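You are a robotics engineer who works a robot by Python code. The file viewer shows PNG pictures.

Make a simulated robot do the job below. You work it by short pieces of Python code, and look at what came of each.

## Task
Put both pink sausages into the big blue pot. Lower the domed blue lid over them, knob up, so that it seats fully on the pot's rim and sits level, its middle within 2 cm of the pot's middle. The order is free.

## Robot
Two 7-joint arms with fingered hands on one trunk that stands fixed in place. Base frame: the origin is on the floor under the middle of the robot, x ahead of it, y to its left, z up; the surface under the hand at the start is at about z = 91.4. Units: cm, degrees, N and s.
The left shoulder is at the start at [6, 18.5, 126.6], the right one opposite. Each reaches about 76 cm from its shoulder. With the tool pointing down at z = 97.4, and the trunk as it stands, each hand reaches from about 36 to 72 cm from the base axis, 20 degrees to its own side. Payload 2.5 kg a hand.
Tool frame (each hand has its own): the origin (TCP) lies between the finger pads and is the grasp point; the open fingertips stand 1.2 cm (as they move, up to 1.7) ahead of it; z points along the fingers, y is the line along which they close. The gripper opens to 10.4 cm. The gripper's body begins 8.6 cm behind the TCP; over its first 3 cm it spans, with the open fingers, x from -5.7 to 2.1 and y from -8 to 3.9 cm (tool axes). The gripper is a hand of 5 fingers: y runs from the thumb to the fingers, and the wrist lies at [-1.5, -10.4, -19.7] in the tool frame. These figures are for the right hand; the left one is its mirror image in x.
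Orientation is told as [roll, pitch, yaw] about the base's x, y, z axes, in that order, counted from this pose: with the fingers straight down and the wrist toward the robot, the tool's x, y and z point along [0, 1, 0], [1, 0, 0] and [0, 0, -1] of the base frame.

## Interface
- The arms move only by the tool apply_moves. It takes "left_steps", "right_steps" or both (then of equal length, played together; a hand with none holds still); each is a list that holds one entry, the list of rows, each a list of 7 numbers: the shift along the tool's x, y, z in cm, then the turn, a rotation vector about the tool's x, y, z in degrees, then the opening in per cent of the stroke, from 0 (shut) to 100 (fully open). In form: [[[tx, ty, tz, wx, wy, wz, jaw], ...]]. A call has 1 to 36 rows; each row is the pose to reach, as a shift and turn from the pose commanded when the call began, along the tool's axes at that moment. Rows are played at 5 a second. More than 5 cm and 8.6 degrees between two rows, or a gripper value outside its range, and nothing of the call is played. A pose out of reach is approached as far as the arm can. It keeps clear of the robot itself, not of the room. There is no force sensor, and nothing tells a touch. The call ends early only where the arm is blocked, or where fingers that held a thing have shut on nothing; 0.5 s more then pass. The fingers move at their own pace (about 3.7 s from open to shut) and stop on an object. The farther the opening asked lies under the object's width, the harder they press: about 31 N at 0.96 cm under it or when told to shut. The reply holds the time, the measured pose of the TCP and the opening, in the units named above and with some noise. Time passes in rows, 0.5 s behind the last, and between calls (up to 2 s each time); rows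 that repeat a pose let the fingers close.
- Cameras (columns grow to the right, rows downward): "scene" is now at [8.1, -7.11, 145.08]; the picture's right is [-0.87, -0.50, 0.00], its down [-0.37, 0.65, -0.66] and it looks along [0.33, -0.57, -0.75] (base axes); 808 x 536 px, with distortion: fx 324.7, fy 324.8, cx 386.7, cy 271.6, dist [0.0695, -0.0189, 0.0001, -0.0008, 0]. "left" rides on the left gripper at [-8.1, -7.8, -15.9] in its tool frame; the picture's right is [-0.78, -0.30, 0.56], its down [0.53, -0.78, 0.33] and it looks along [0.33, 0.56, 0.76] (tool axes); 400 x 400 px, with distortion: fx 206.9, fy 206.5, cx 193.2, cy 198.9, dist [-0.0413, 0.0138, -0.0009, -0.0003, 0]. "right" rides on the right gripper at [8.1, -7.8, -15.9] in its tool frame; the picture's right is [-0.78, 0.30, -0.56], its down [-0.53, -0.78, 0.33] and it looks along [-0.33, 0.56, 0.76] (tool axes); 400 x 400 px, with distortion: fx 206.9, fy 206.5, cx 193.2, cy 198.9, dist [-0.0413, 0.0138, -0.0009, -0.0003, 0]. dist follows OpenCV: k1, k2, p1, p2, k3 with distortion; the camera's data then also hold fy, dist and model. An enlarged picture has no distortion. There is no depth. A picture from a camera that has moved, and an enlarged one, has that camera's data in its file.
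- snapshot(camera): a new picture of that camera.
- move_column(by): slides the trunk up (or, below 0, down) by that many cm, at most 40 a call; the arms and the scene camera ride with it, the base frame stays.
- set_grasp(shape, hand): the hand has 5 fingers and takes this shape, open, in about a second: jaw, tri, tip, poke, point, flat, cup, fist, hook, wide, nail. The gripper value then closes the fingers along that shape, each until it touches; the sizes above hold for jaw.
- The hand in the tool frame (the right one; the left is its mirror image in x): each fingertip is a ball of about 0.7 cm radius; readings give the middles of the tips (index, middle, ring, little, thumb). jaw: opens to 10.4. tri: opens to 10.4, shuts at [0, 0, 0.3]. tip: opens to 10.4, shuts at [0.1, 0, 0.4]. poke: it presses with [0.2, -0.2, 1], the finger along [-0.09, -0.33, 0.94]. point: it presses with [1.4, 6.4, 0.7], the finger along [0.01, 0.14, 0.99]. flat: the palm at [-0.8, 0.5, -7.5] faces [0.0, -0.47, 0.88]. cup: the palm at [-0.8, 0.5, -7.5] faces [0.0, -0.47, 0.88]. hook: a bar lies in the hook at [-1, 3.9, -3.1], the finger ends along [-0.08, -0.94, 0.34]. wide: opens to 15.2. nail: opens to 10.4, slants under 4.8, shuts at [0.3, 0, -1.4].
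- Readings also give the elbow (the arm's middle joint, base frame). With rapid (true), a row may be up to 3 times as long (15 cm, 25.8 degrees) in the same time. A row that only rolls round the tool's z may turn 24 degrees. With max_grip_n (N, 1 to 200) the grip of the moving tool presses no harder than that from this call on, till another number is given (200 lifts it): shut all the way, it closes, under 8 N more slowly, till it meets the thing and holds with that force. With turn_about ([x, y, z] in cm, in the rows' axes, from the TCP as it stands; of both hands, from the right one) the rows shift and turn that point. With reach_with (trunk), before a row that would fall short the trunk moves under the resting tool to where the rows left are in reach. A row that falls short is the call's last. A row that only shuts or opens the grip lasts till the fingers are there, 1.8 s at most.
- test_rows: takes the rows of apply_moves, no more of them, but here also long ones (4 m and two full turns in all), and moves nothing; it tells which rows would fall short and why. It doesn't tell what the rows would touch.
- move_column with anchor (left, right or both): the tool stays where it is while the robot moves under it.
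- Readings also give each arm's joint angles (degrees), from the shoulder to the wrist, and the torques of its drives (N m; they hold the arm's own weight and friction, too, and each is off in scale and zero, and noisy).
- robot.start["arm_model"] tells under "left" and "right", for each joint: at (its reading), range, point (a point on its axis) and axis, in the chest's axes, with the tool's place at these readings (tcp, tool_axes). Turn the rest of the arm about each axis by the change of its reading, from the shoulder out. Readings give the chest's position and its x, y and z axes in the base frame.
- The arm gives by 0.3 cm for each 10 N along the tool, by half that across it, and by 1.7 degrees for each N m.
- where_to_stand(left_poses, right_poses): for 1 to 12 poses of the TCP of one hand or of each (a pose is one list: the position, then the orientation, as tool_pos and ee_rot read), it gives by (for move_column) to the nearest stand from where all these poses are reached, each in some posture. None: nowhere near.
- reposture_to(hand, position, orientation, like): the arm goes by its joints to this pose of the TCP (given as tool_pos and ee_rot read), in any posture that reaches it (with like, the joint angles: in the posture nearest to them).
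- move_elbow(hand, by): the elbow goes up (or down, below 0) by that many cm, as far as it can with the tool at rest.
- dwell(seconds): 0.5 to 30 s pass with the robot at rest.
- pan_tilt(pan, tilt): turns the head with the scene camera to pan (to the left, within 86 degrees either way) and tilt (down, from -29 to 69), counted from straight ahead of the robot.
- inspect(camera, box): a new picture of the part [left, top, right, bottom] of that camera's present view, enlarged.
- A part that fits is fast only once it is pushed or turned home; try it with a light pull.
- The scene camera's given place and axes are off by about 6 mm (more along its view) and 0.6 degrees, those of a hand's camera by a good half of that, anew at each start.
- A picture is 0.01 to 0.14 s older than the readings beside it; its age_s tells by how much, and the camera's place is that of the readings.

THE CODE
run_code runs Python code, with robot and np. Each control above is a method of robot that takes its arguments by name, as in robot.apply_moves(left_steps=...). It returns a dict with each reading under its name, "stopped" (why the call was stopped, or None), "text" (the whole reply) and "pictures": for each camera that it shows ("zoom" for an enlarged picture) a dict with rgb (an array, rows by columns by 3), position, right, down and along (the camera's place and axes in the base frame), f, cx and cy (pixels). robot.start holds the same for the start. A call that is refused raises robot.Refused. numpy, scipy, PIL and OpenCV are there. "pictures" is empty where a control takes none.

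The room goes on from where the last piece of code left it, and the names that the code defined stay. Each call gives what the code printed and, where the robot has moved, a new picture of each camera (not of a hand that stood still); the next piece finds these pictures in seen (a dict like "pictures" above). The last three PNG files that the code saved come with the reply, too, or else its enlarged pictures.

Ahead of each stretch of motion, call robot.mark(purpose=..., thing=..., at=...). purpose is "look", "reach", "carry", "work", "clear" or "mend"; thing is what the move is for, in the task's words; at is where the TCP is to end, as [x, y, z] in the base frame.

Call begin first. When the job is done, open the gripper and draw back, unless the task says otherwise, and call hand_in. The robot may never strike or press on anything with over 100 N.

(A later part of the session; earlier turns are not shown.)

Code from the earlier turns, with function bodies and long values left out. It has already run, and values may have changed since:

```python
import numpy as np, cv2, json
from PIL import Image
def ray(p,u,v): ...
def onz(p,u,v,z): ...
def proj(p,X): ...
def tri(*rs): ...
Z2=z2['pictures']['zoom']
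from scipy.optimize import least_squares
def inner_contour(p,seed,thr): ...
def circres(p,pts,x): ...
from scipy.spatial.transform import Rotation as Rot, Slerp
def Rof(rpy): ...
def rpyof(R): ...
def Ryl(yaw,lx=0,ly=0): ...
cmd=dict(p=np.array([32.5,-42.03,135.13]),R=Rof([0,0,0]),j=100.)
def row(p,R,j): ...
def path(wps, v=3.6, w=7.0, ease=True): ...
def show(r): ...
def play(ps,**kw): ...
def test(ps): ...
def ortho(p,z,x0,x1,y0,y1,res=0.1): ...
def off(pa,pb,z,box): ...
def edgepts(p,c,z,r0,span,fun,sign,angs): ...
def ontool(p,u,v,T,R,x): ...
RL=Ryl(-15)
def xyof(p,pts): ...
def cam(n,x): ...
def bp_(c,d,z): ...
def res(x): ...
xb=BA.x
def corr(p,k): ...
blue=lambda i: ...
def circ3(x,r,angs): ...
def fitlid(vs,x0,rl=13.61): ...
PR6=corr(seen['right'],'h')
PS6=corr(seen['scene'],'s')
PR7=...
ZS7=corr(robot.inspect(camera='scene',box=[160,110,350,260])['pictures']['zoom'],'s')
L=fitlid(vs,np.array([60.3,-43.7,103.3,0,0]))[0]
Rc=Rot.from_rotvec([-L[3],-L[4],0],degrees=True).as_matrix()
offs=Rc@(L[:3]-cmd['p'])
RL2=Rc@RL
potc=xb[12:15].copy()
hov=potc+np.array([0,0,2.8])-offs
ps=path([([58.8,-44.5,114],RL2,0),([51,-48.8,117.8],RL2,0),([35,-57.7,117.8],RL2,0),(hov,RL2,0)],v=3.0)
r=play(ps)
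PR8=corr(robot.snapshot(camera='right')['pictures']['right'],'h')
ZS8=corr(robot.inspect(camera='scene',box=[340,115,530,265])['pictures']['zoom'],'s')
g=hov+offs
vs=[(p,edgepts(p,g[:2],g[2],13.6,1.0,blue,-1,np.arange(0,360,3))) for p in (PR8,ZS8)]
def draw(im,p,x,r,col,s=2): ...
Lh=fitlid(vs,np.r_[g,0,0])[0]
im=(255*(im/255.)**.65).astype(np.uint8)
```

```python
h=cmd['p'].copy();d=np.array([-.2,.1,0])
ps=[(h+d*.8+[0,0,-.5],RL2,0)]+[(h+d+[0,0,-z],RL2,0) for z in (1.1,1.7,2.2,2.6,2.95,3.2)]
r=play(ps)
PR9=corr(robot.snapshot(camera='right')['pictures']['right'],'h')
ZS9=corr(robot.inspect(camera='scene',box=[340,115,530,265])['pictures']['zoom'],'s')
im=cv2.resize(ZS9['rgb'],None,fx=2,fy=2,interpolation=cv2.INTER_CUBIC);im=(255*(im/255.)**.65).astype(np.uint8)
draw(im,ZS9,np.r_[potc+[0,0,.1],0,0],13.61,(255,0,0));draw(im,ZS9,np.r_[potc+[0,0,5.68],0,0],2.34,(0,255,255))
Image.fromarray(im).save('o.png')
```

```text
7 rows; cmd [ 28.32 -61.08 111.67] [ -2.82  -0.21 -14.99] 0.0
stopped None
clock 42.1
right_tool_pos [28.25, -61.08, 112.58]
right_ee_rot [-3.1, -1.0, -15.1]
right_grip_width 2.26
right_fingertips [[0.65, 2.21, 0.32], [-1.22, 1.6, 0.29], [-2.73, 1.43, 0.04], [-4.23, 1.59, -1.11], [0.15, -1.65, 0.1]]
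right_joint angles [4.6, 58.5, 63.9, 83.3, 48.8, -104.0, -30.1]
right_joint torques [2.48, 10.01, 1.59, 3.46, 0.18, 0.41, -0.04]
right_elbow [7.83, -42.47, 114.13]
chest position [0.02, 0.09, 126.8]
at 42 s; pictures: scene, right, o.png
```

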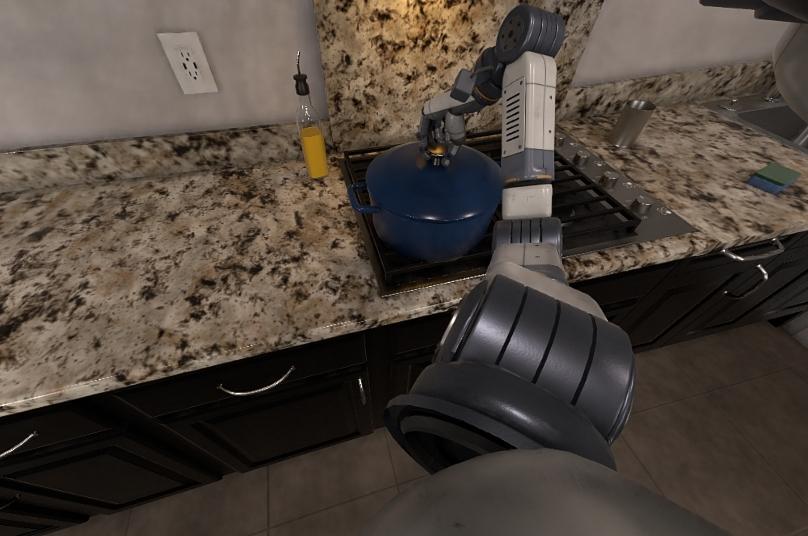

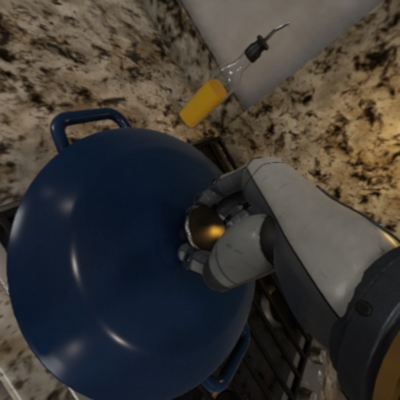

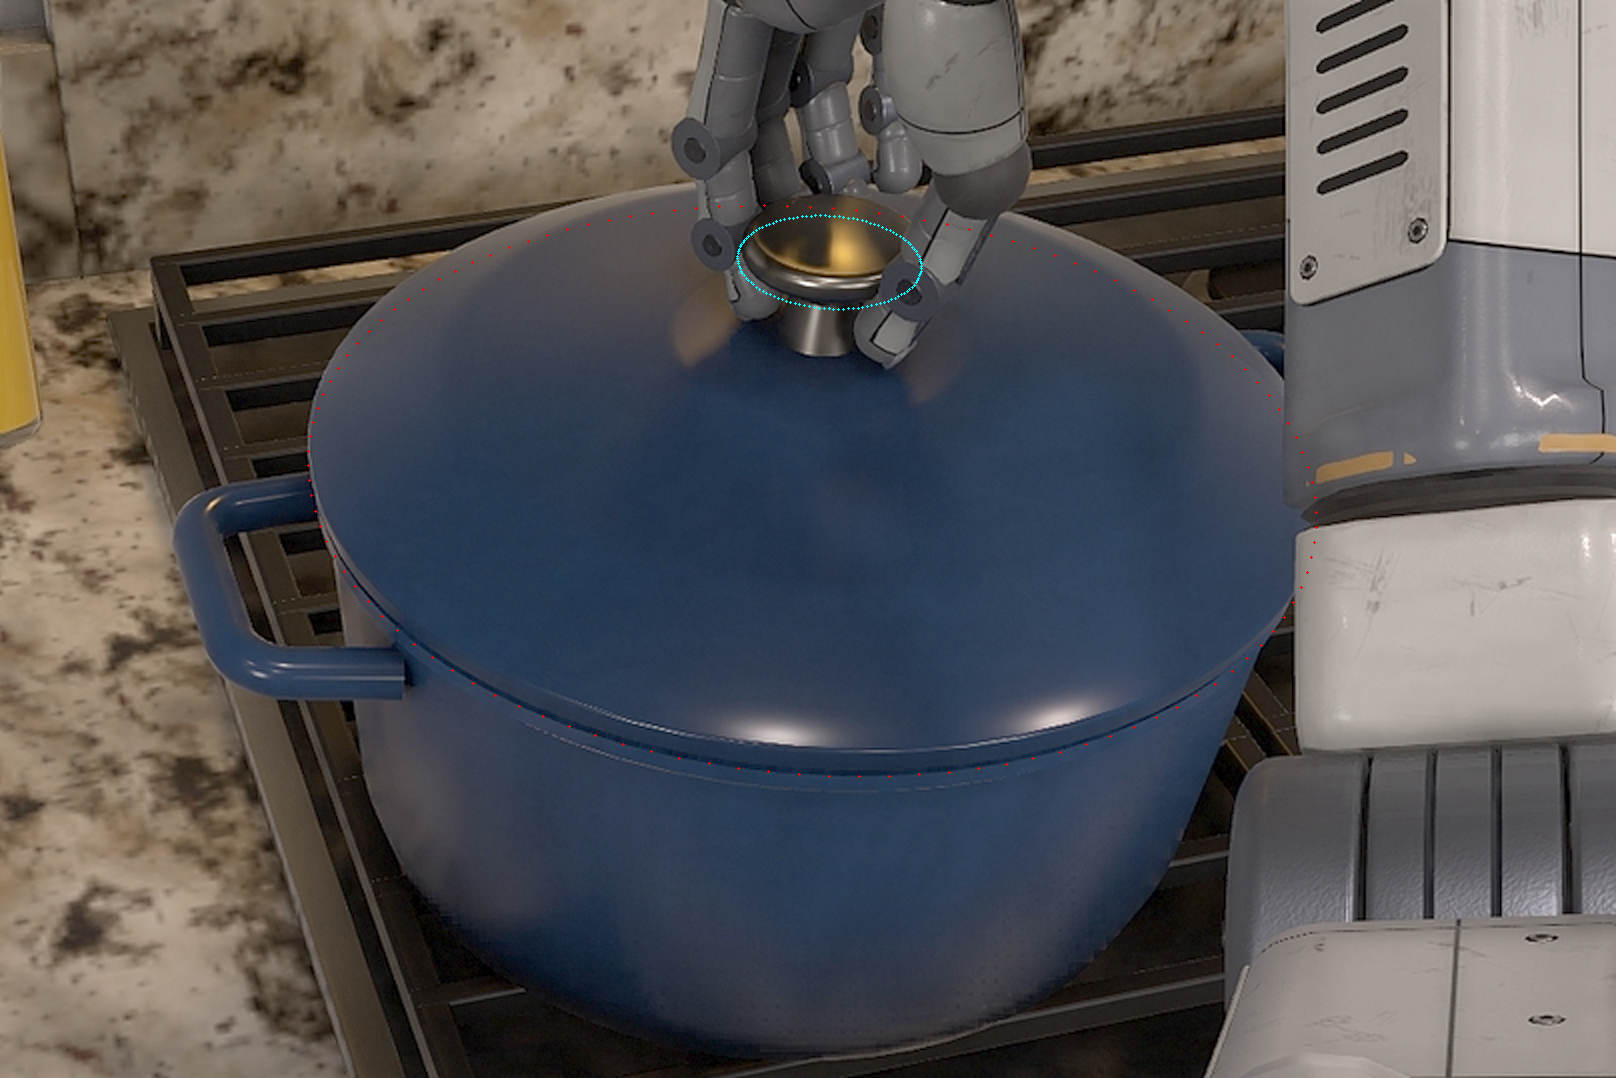

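```python
ims=[]
for b in ([355,160,415,220],[400,195,470,240],[455,170,515,225]):
    p=robot.inspect(camera='scene',box=b)['pictures']['zoom'];ims.append((255*(p['rgb']/255.)**.55).astype(np.uint8))
Image.fromarray(np.vstack([np.hstack(ims[:2]),np.hstack([ims[2],ims[2]*0])])).save('o.png')
for nm,p,c in [('counter',PR6,(60.6,-43.5,92.7)),('hover',PR8,(28.6,-61,110.8)),('pot',PR9,(28.45,-61,108.4))]:
    e=edgepts(p,c[:2],c[2],13.6,.8,blue,-1,np.r_[np.arange(-20,150,2),np.arange(205,250,2)])
    print(nm,fitlid([(p,e)],np.r_[c,0,0]))
e=edgepts(PR9,(28.45,-61),108.4,13.6,.8,blue,-1,np.r_[np.arange(-20,150,2),np.arange(205,250,2)])
im=cv2.resize(PR9['rgb'],None,fx=2.5,fy=2.5,interpolation=cv2.INTER_CUBIC);im=(255*(im/255.)**.65).astype(np.uint8)
draw(im,PR9,np.r_[potc+[0,0,.45],0,0],13.61,(255,0,0),2.5);draw(im,PR9,np.r_[potc+[0,0,6.03],0,0],2.34,(0,255,255),2.5)
Image.fromarray(im).save('o2.png')
```

```text
counter (array([ 60.66, -43.48,  92.74,   0.62,  -0.17]), np.float64(0.027233340935726602))
hover (array([ 28.74, -61.18, 110.9 ,   2.57,   1.69]), np.float64(0.037652233881901864))
pot (array([ 28.53, -61.01, 108.47,  -2.21,  -0.98]), np.float64(0.05531553333884531))
at 42 s; pictures: o.png, o2.png
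```

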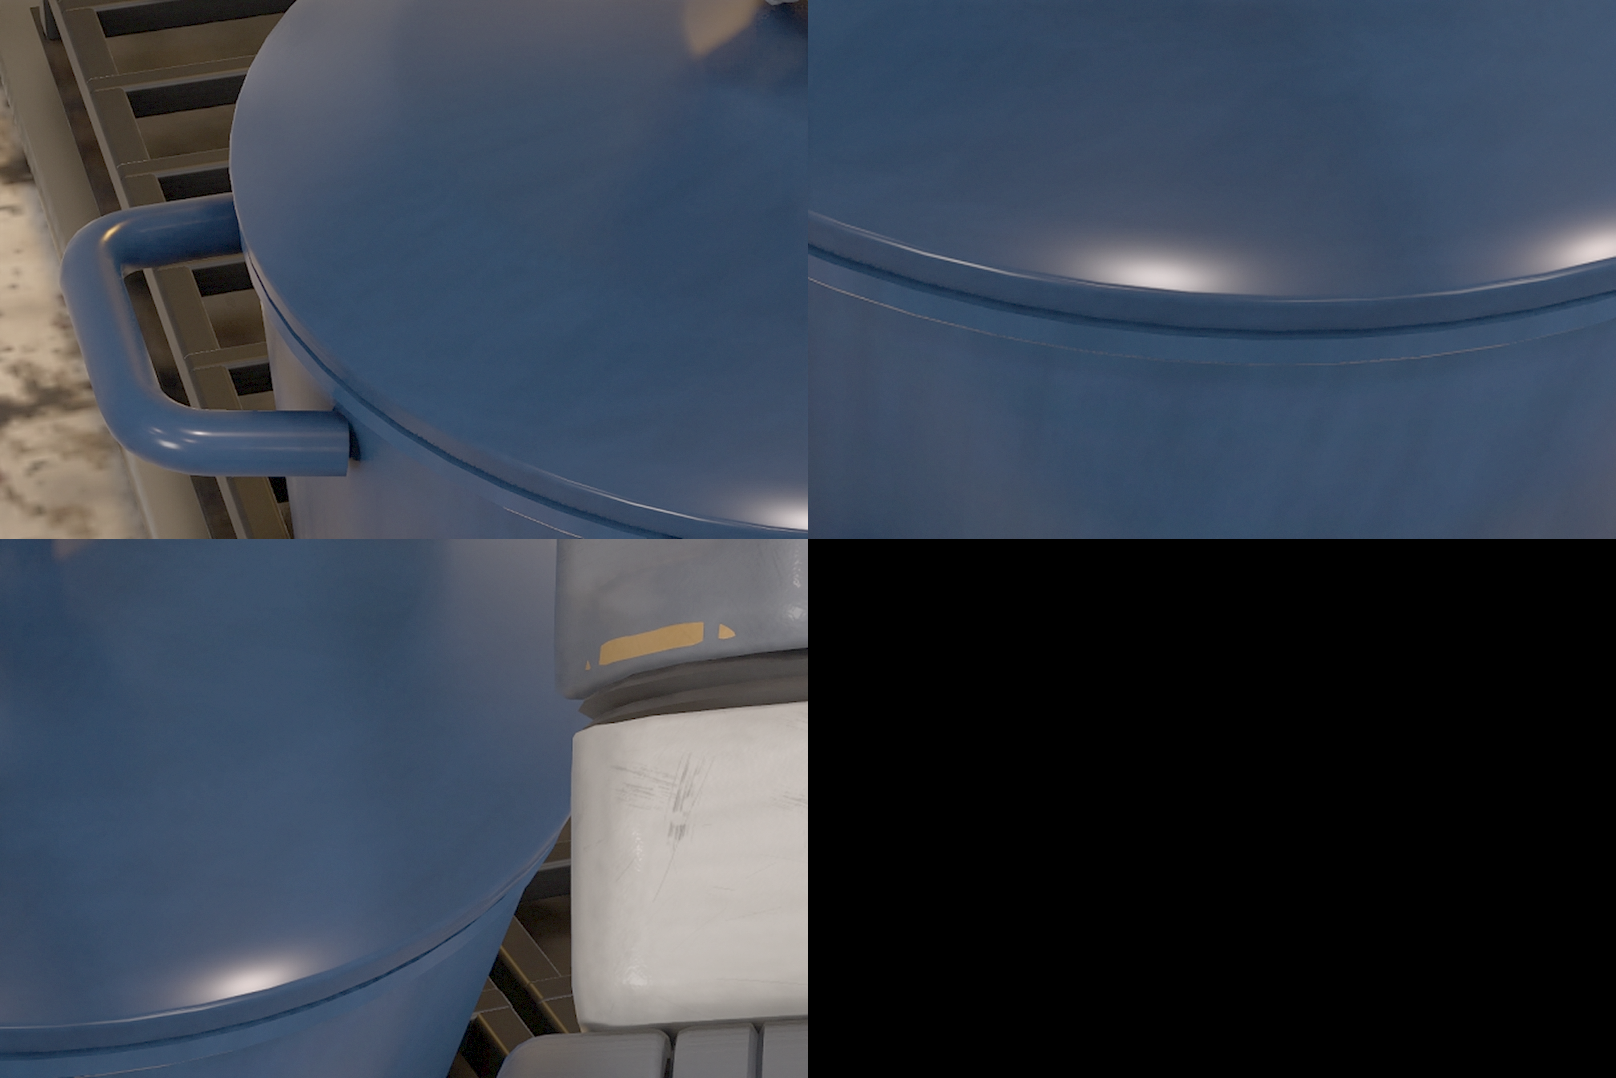

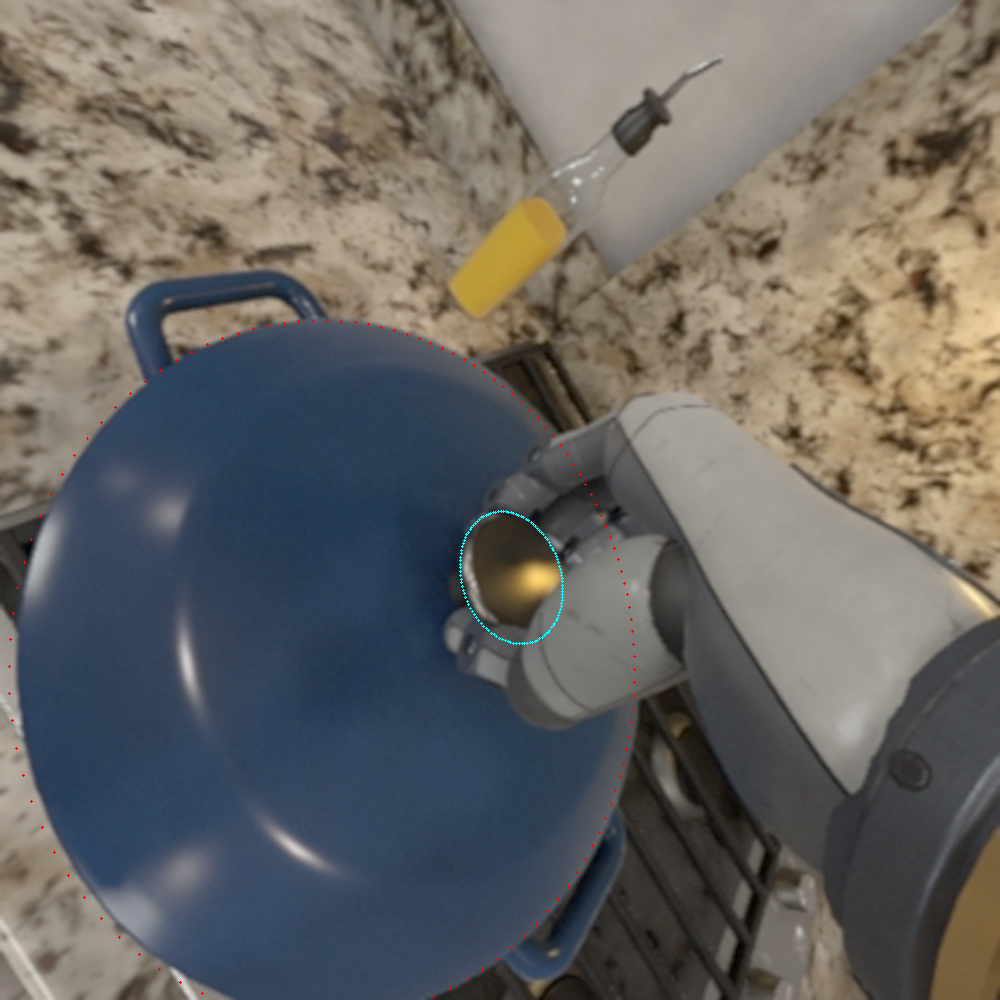

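```python
# upper edge of the lid's band: near half (highlight line) and side/far silhouette, picked in the 2x picture
up=np.array([(309,440),(318,385),(345,335),(400,284),(470,240),(550,209),(620,193),(1030,216),(1110,250),(1190,298),(1250,346),(1280,380),(330,535),(400,614),(500,673),(600,713),(700,736),(800,748),(900,750),(1000,742),(1100,719),(1200,677),(1270,622)])/2-.25
im=cv2.resize(ZS9['rgb'],None,fx=2,fy=2,interpolation=cv2.INTER_CUBIC);im=(255*(im/255.)**.65).astype(np.uint8)
for rl in (13.3,13.4,13.5):
    print(rl,fitlid([(ZS9,up)],np.r_[28.5,-61,108.7,0,0],rl),fitlid([(ZS9,up),(PR9,e[::3])],np.r_[28.5,-61,108.7,0,0],rl))
draw(im,ZS9,np.r_[potc+[0,0,.7],0,0],13.45,(255,0,0))
Image.fromarray(im).save('o.png')
```

```text
13.3 (array([ 28.04, -59.91, 109.54,  -0.26,  -0.22]), np.float64(0.04256648205339175)) (array([ 28.39, -60.81, 108.96,  -1.28,  -0.26]), np.float64(0.06356863975786098))
13.4 (array([ 28.19, -60.31, 109.27,  -0.26,  -0.22]), np.float64(0.04258891308532142)) (array([ 28.42, -60.93, 108.87,  -0.96,  -0.3 ]), np.float64(0.07090358215387838))
13.5 (array([ 28.34, -60.71, 109.01,  -0.26,  -0.22]), np.float64(0.0426066331327295)) (array([ 28.46, -61.05, 108.78,  -0.65,  -0.28]), np.float64(0.0818283054419453))
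at 42 s; pictures: o.png
```

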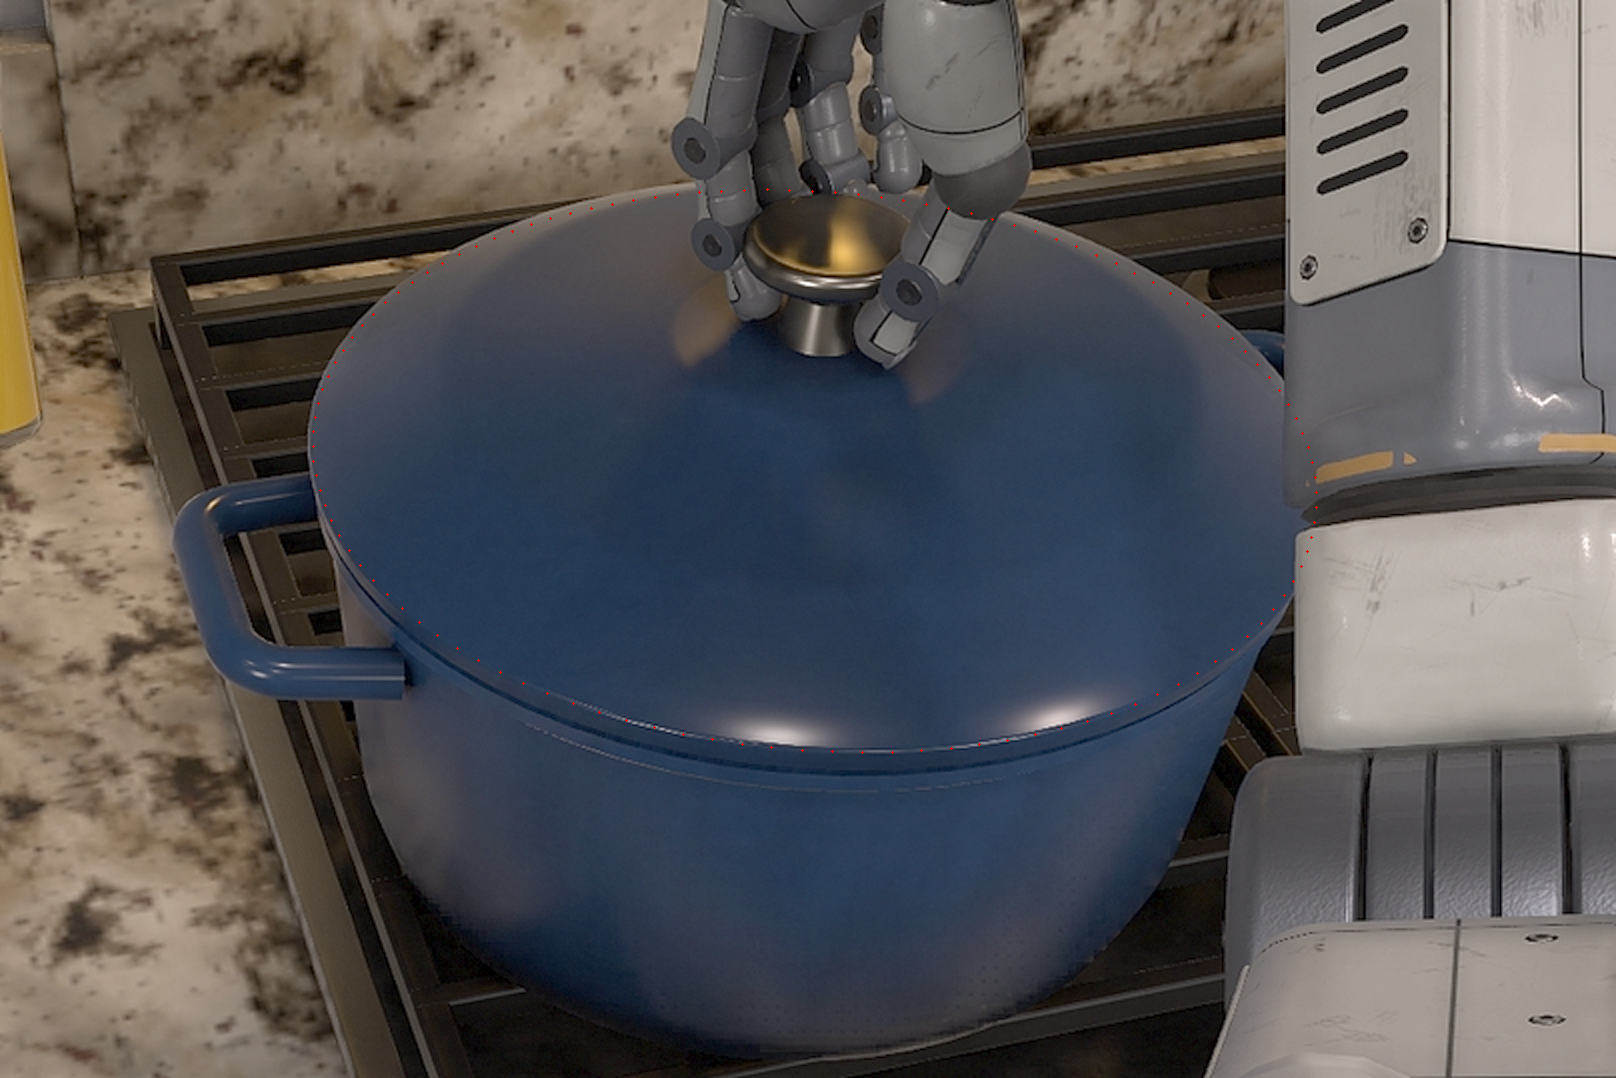

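```python
end=np.array([33,-50,130.])
robot.mark(purpose='clear',thing='domed blue lid',at=end.tolist())
q=np.array([28.3,-61.08,112.45])
r=play([(q,RL2,78),(q+[0,0,.3],RL2,78)])
if r['right_grip_width']>7 and not r['stopped']:
    r=play(path([([28.4,-61,118.5],RL2,85),(end,RL,100)],v=3.2))
    ZS10=corr(robot.inspect(camera='scene',box=[340,115,530,265])['pictures']['zoom'],'s')
    PR10=corr(robot.snapshot(camera='right')['pictures']['right'],'h')
    im=cv2.resize(ZS10['rgb'],None,fx=2,fy=2,interpolation=cv2.INTER_CUBIC);im=(255*(im/255.)**.65).astype(np.uint8)
    draw(im,ZS10,np.r_[potc+[0,0,.8],0,0],13.55,(255,0,0));Image.fromarray(im).save('o.png')
    im=cv2.resize(PR10['rgb'],None,fx=2.5,fy=2.5,interpolation=cv2.INTER_CUBIC);im=(255*(im/255.)**.65).astype(np.uint8)
    draw(im,PR10,np.r_[potc+[0,0,.8],0,0],13.55,(255,0,0),2.5);draw(im,PR10,np.r_[potc+[0,0,6.1],0,0],2.34,(0,255,255),2.5);Image.fromarray(im).save('o2.png')
```

```text
2 rows; cmd [ 28.3  -61.08 112.75] [ -2.82  -0.21 -14.99] 78.0
stopped None
clock 43.6
right_tool_pos [28.26, -61.1, 112.84]
right_ee_rot [-2.9, -0.1, -15.2]
right_grip_width 7.93
right_fingertips [[0.62, 4.82, 0.4], [-1.05, 4.82, 0.41], [-2.8, 4.79, 0.02], [-4.28, 4.9, -1.51], [0.06, -4.81, 0.35]]
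right_joint angles [5.0, 59.5, 63.2, 82.5, 49.0, -104.5, -29.6]
right_joint torques [3.23, 9.98, 2.14, 3.29, 0.33, 0.79, -0.13]
right_elbow [8.03, -42.82, 114.64]
chest position [0.02, 0.08, 126.78]
10 rows; cmd [ 33. -50. 130.] [  0.   0. -15.] 100.0
stopped None
clock 45.9
right_tool_pos [32.82, -49.98, 129.91]
right_ee_rot [-0.4, 0.3, -15.2]
right_grip_width 10.39
right_fingertips [[0.62, 5.97, 0.36], [-1.06, 5.81, 0.38], [-2.83, 5.92, 0.02], [-4.32, 5.68, -1.98], [-0.02, -5.86, 0.21]]
right_joint angles [12.5, 91.4, 40.8, 86.6, 80.5, -106.9, 6.5]
right_joint torques [3.82, 8.34, 3.74, 1.1, -0.08, 0.9, -0.07]
right_elbow [7.11, -45.65, 128.93]
chest position [0.02, 0.09, 126.77]
at 46 s; pictures: scene, right, o.png, o2.png
```

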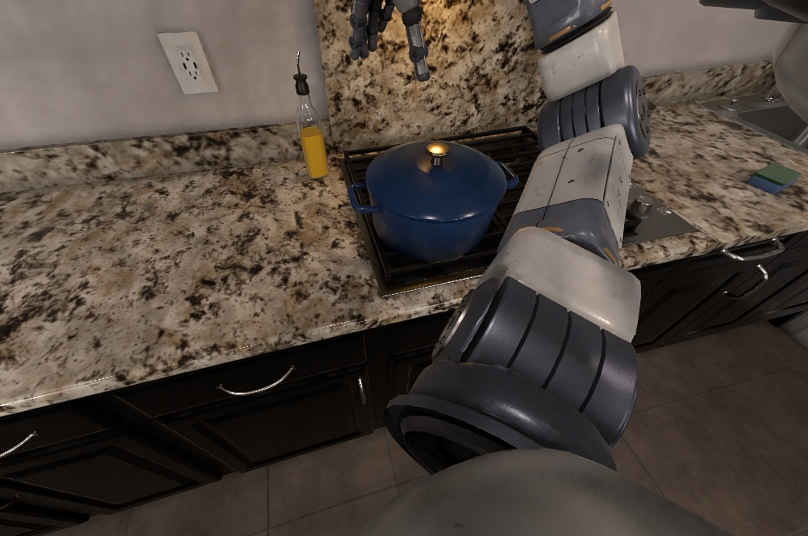

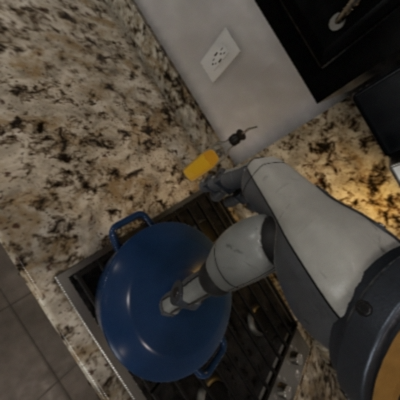

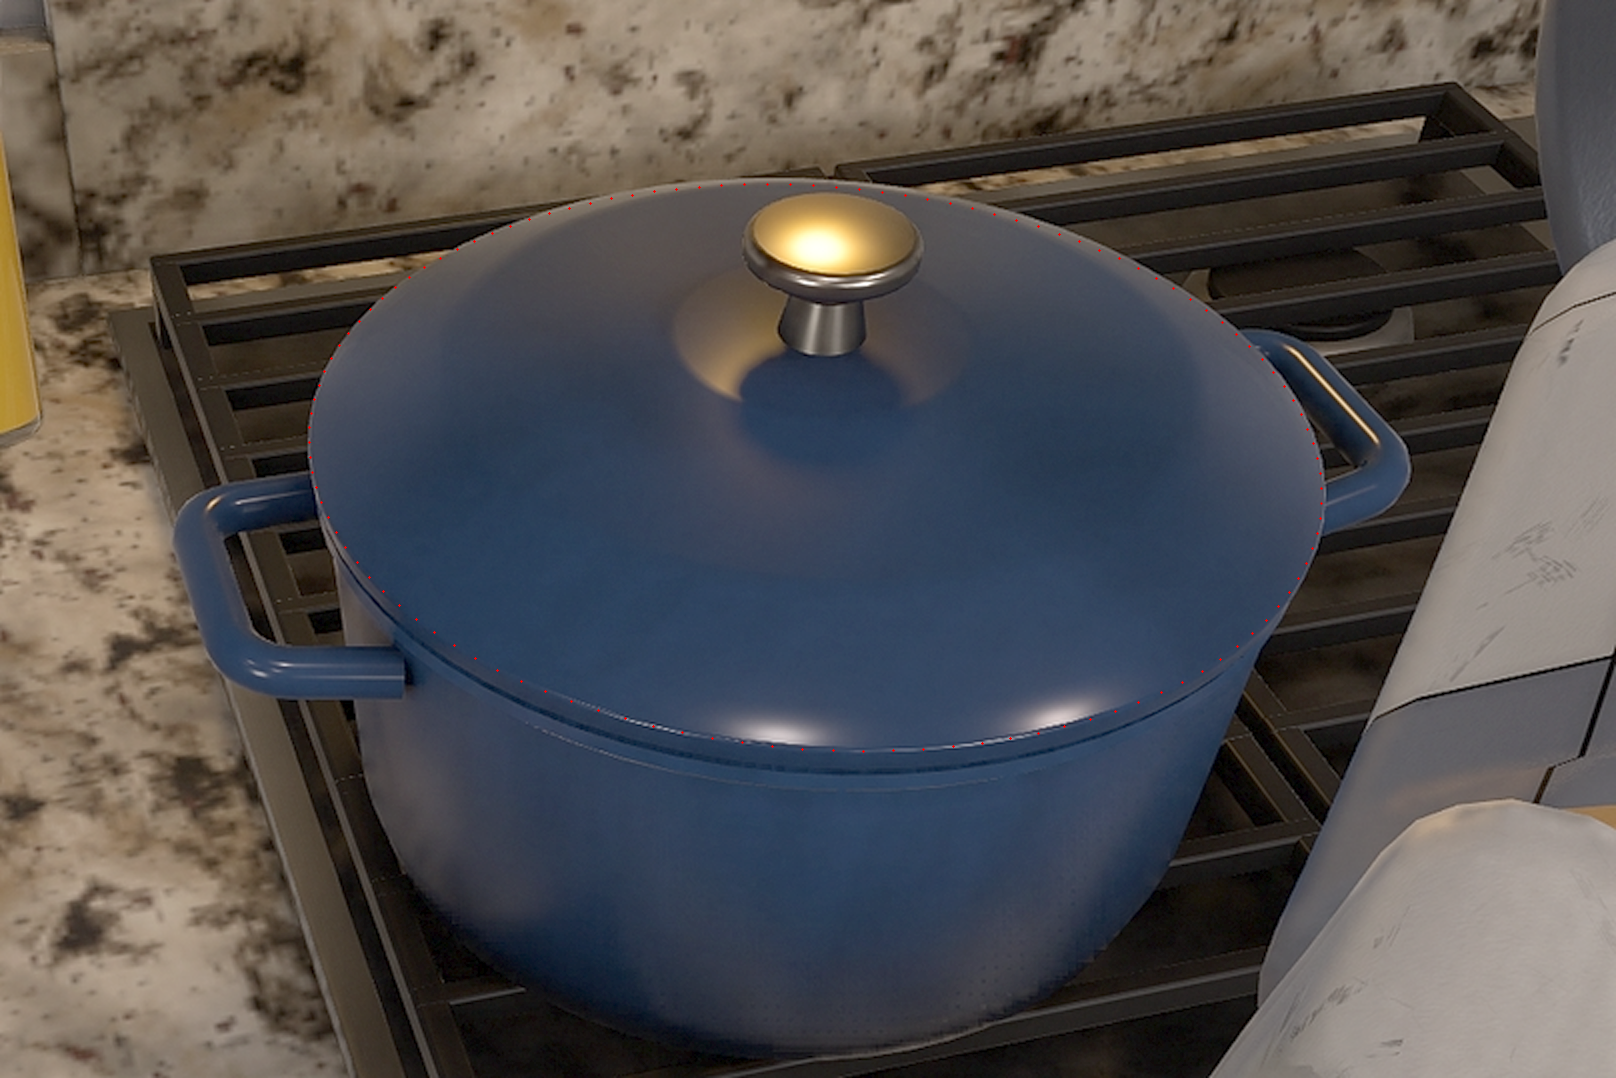

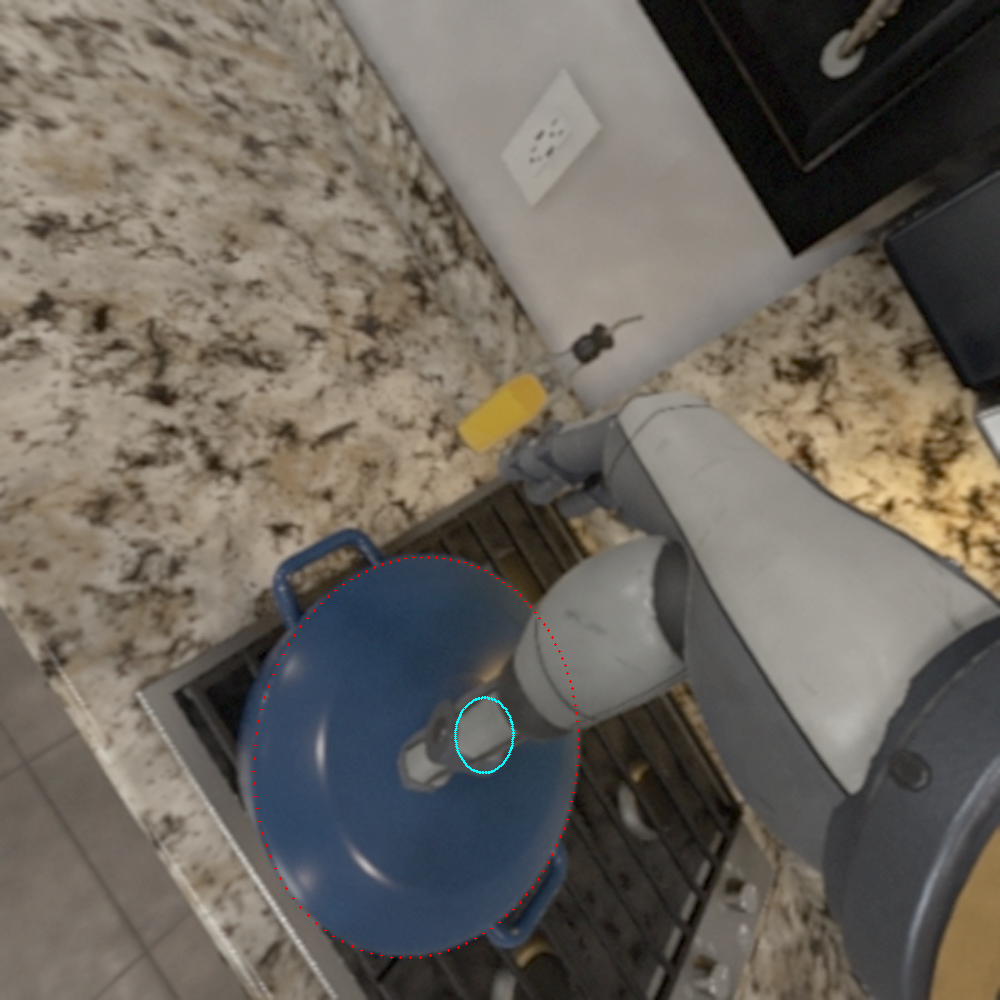

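Request:
hand_in()

```text
Handed in.
```

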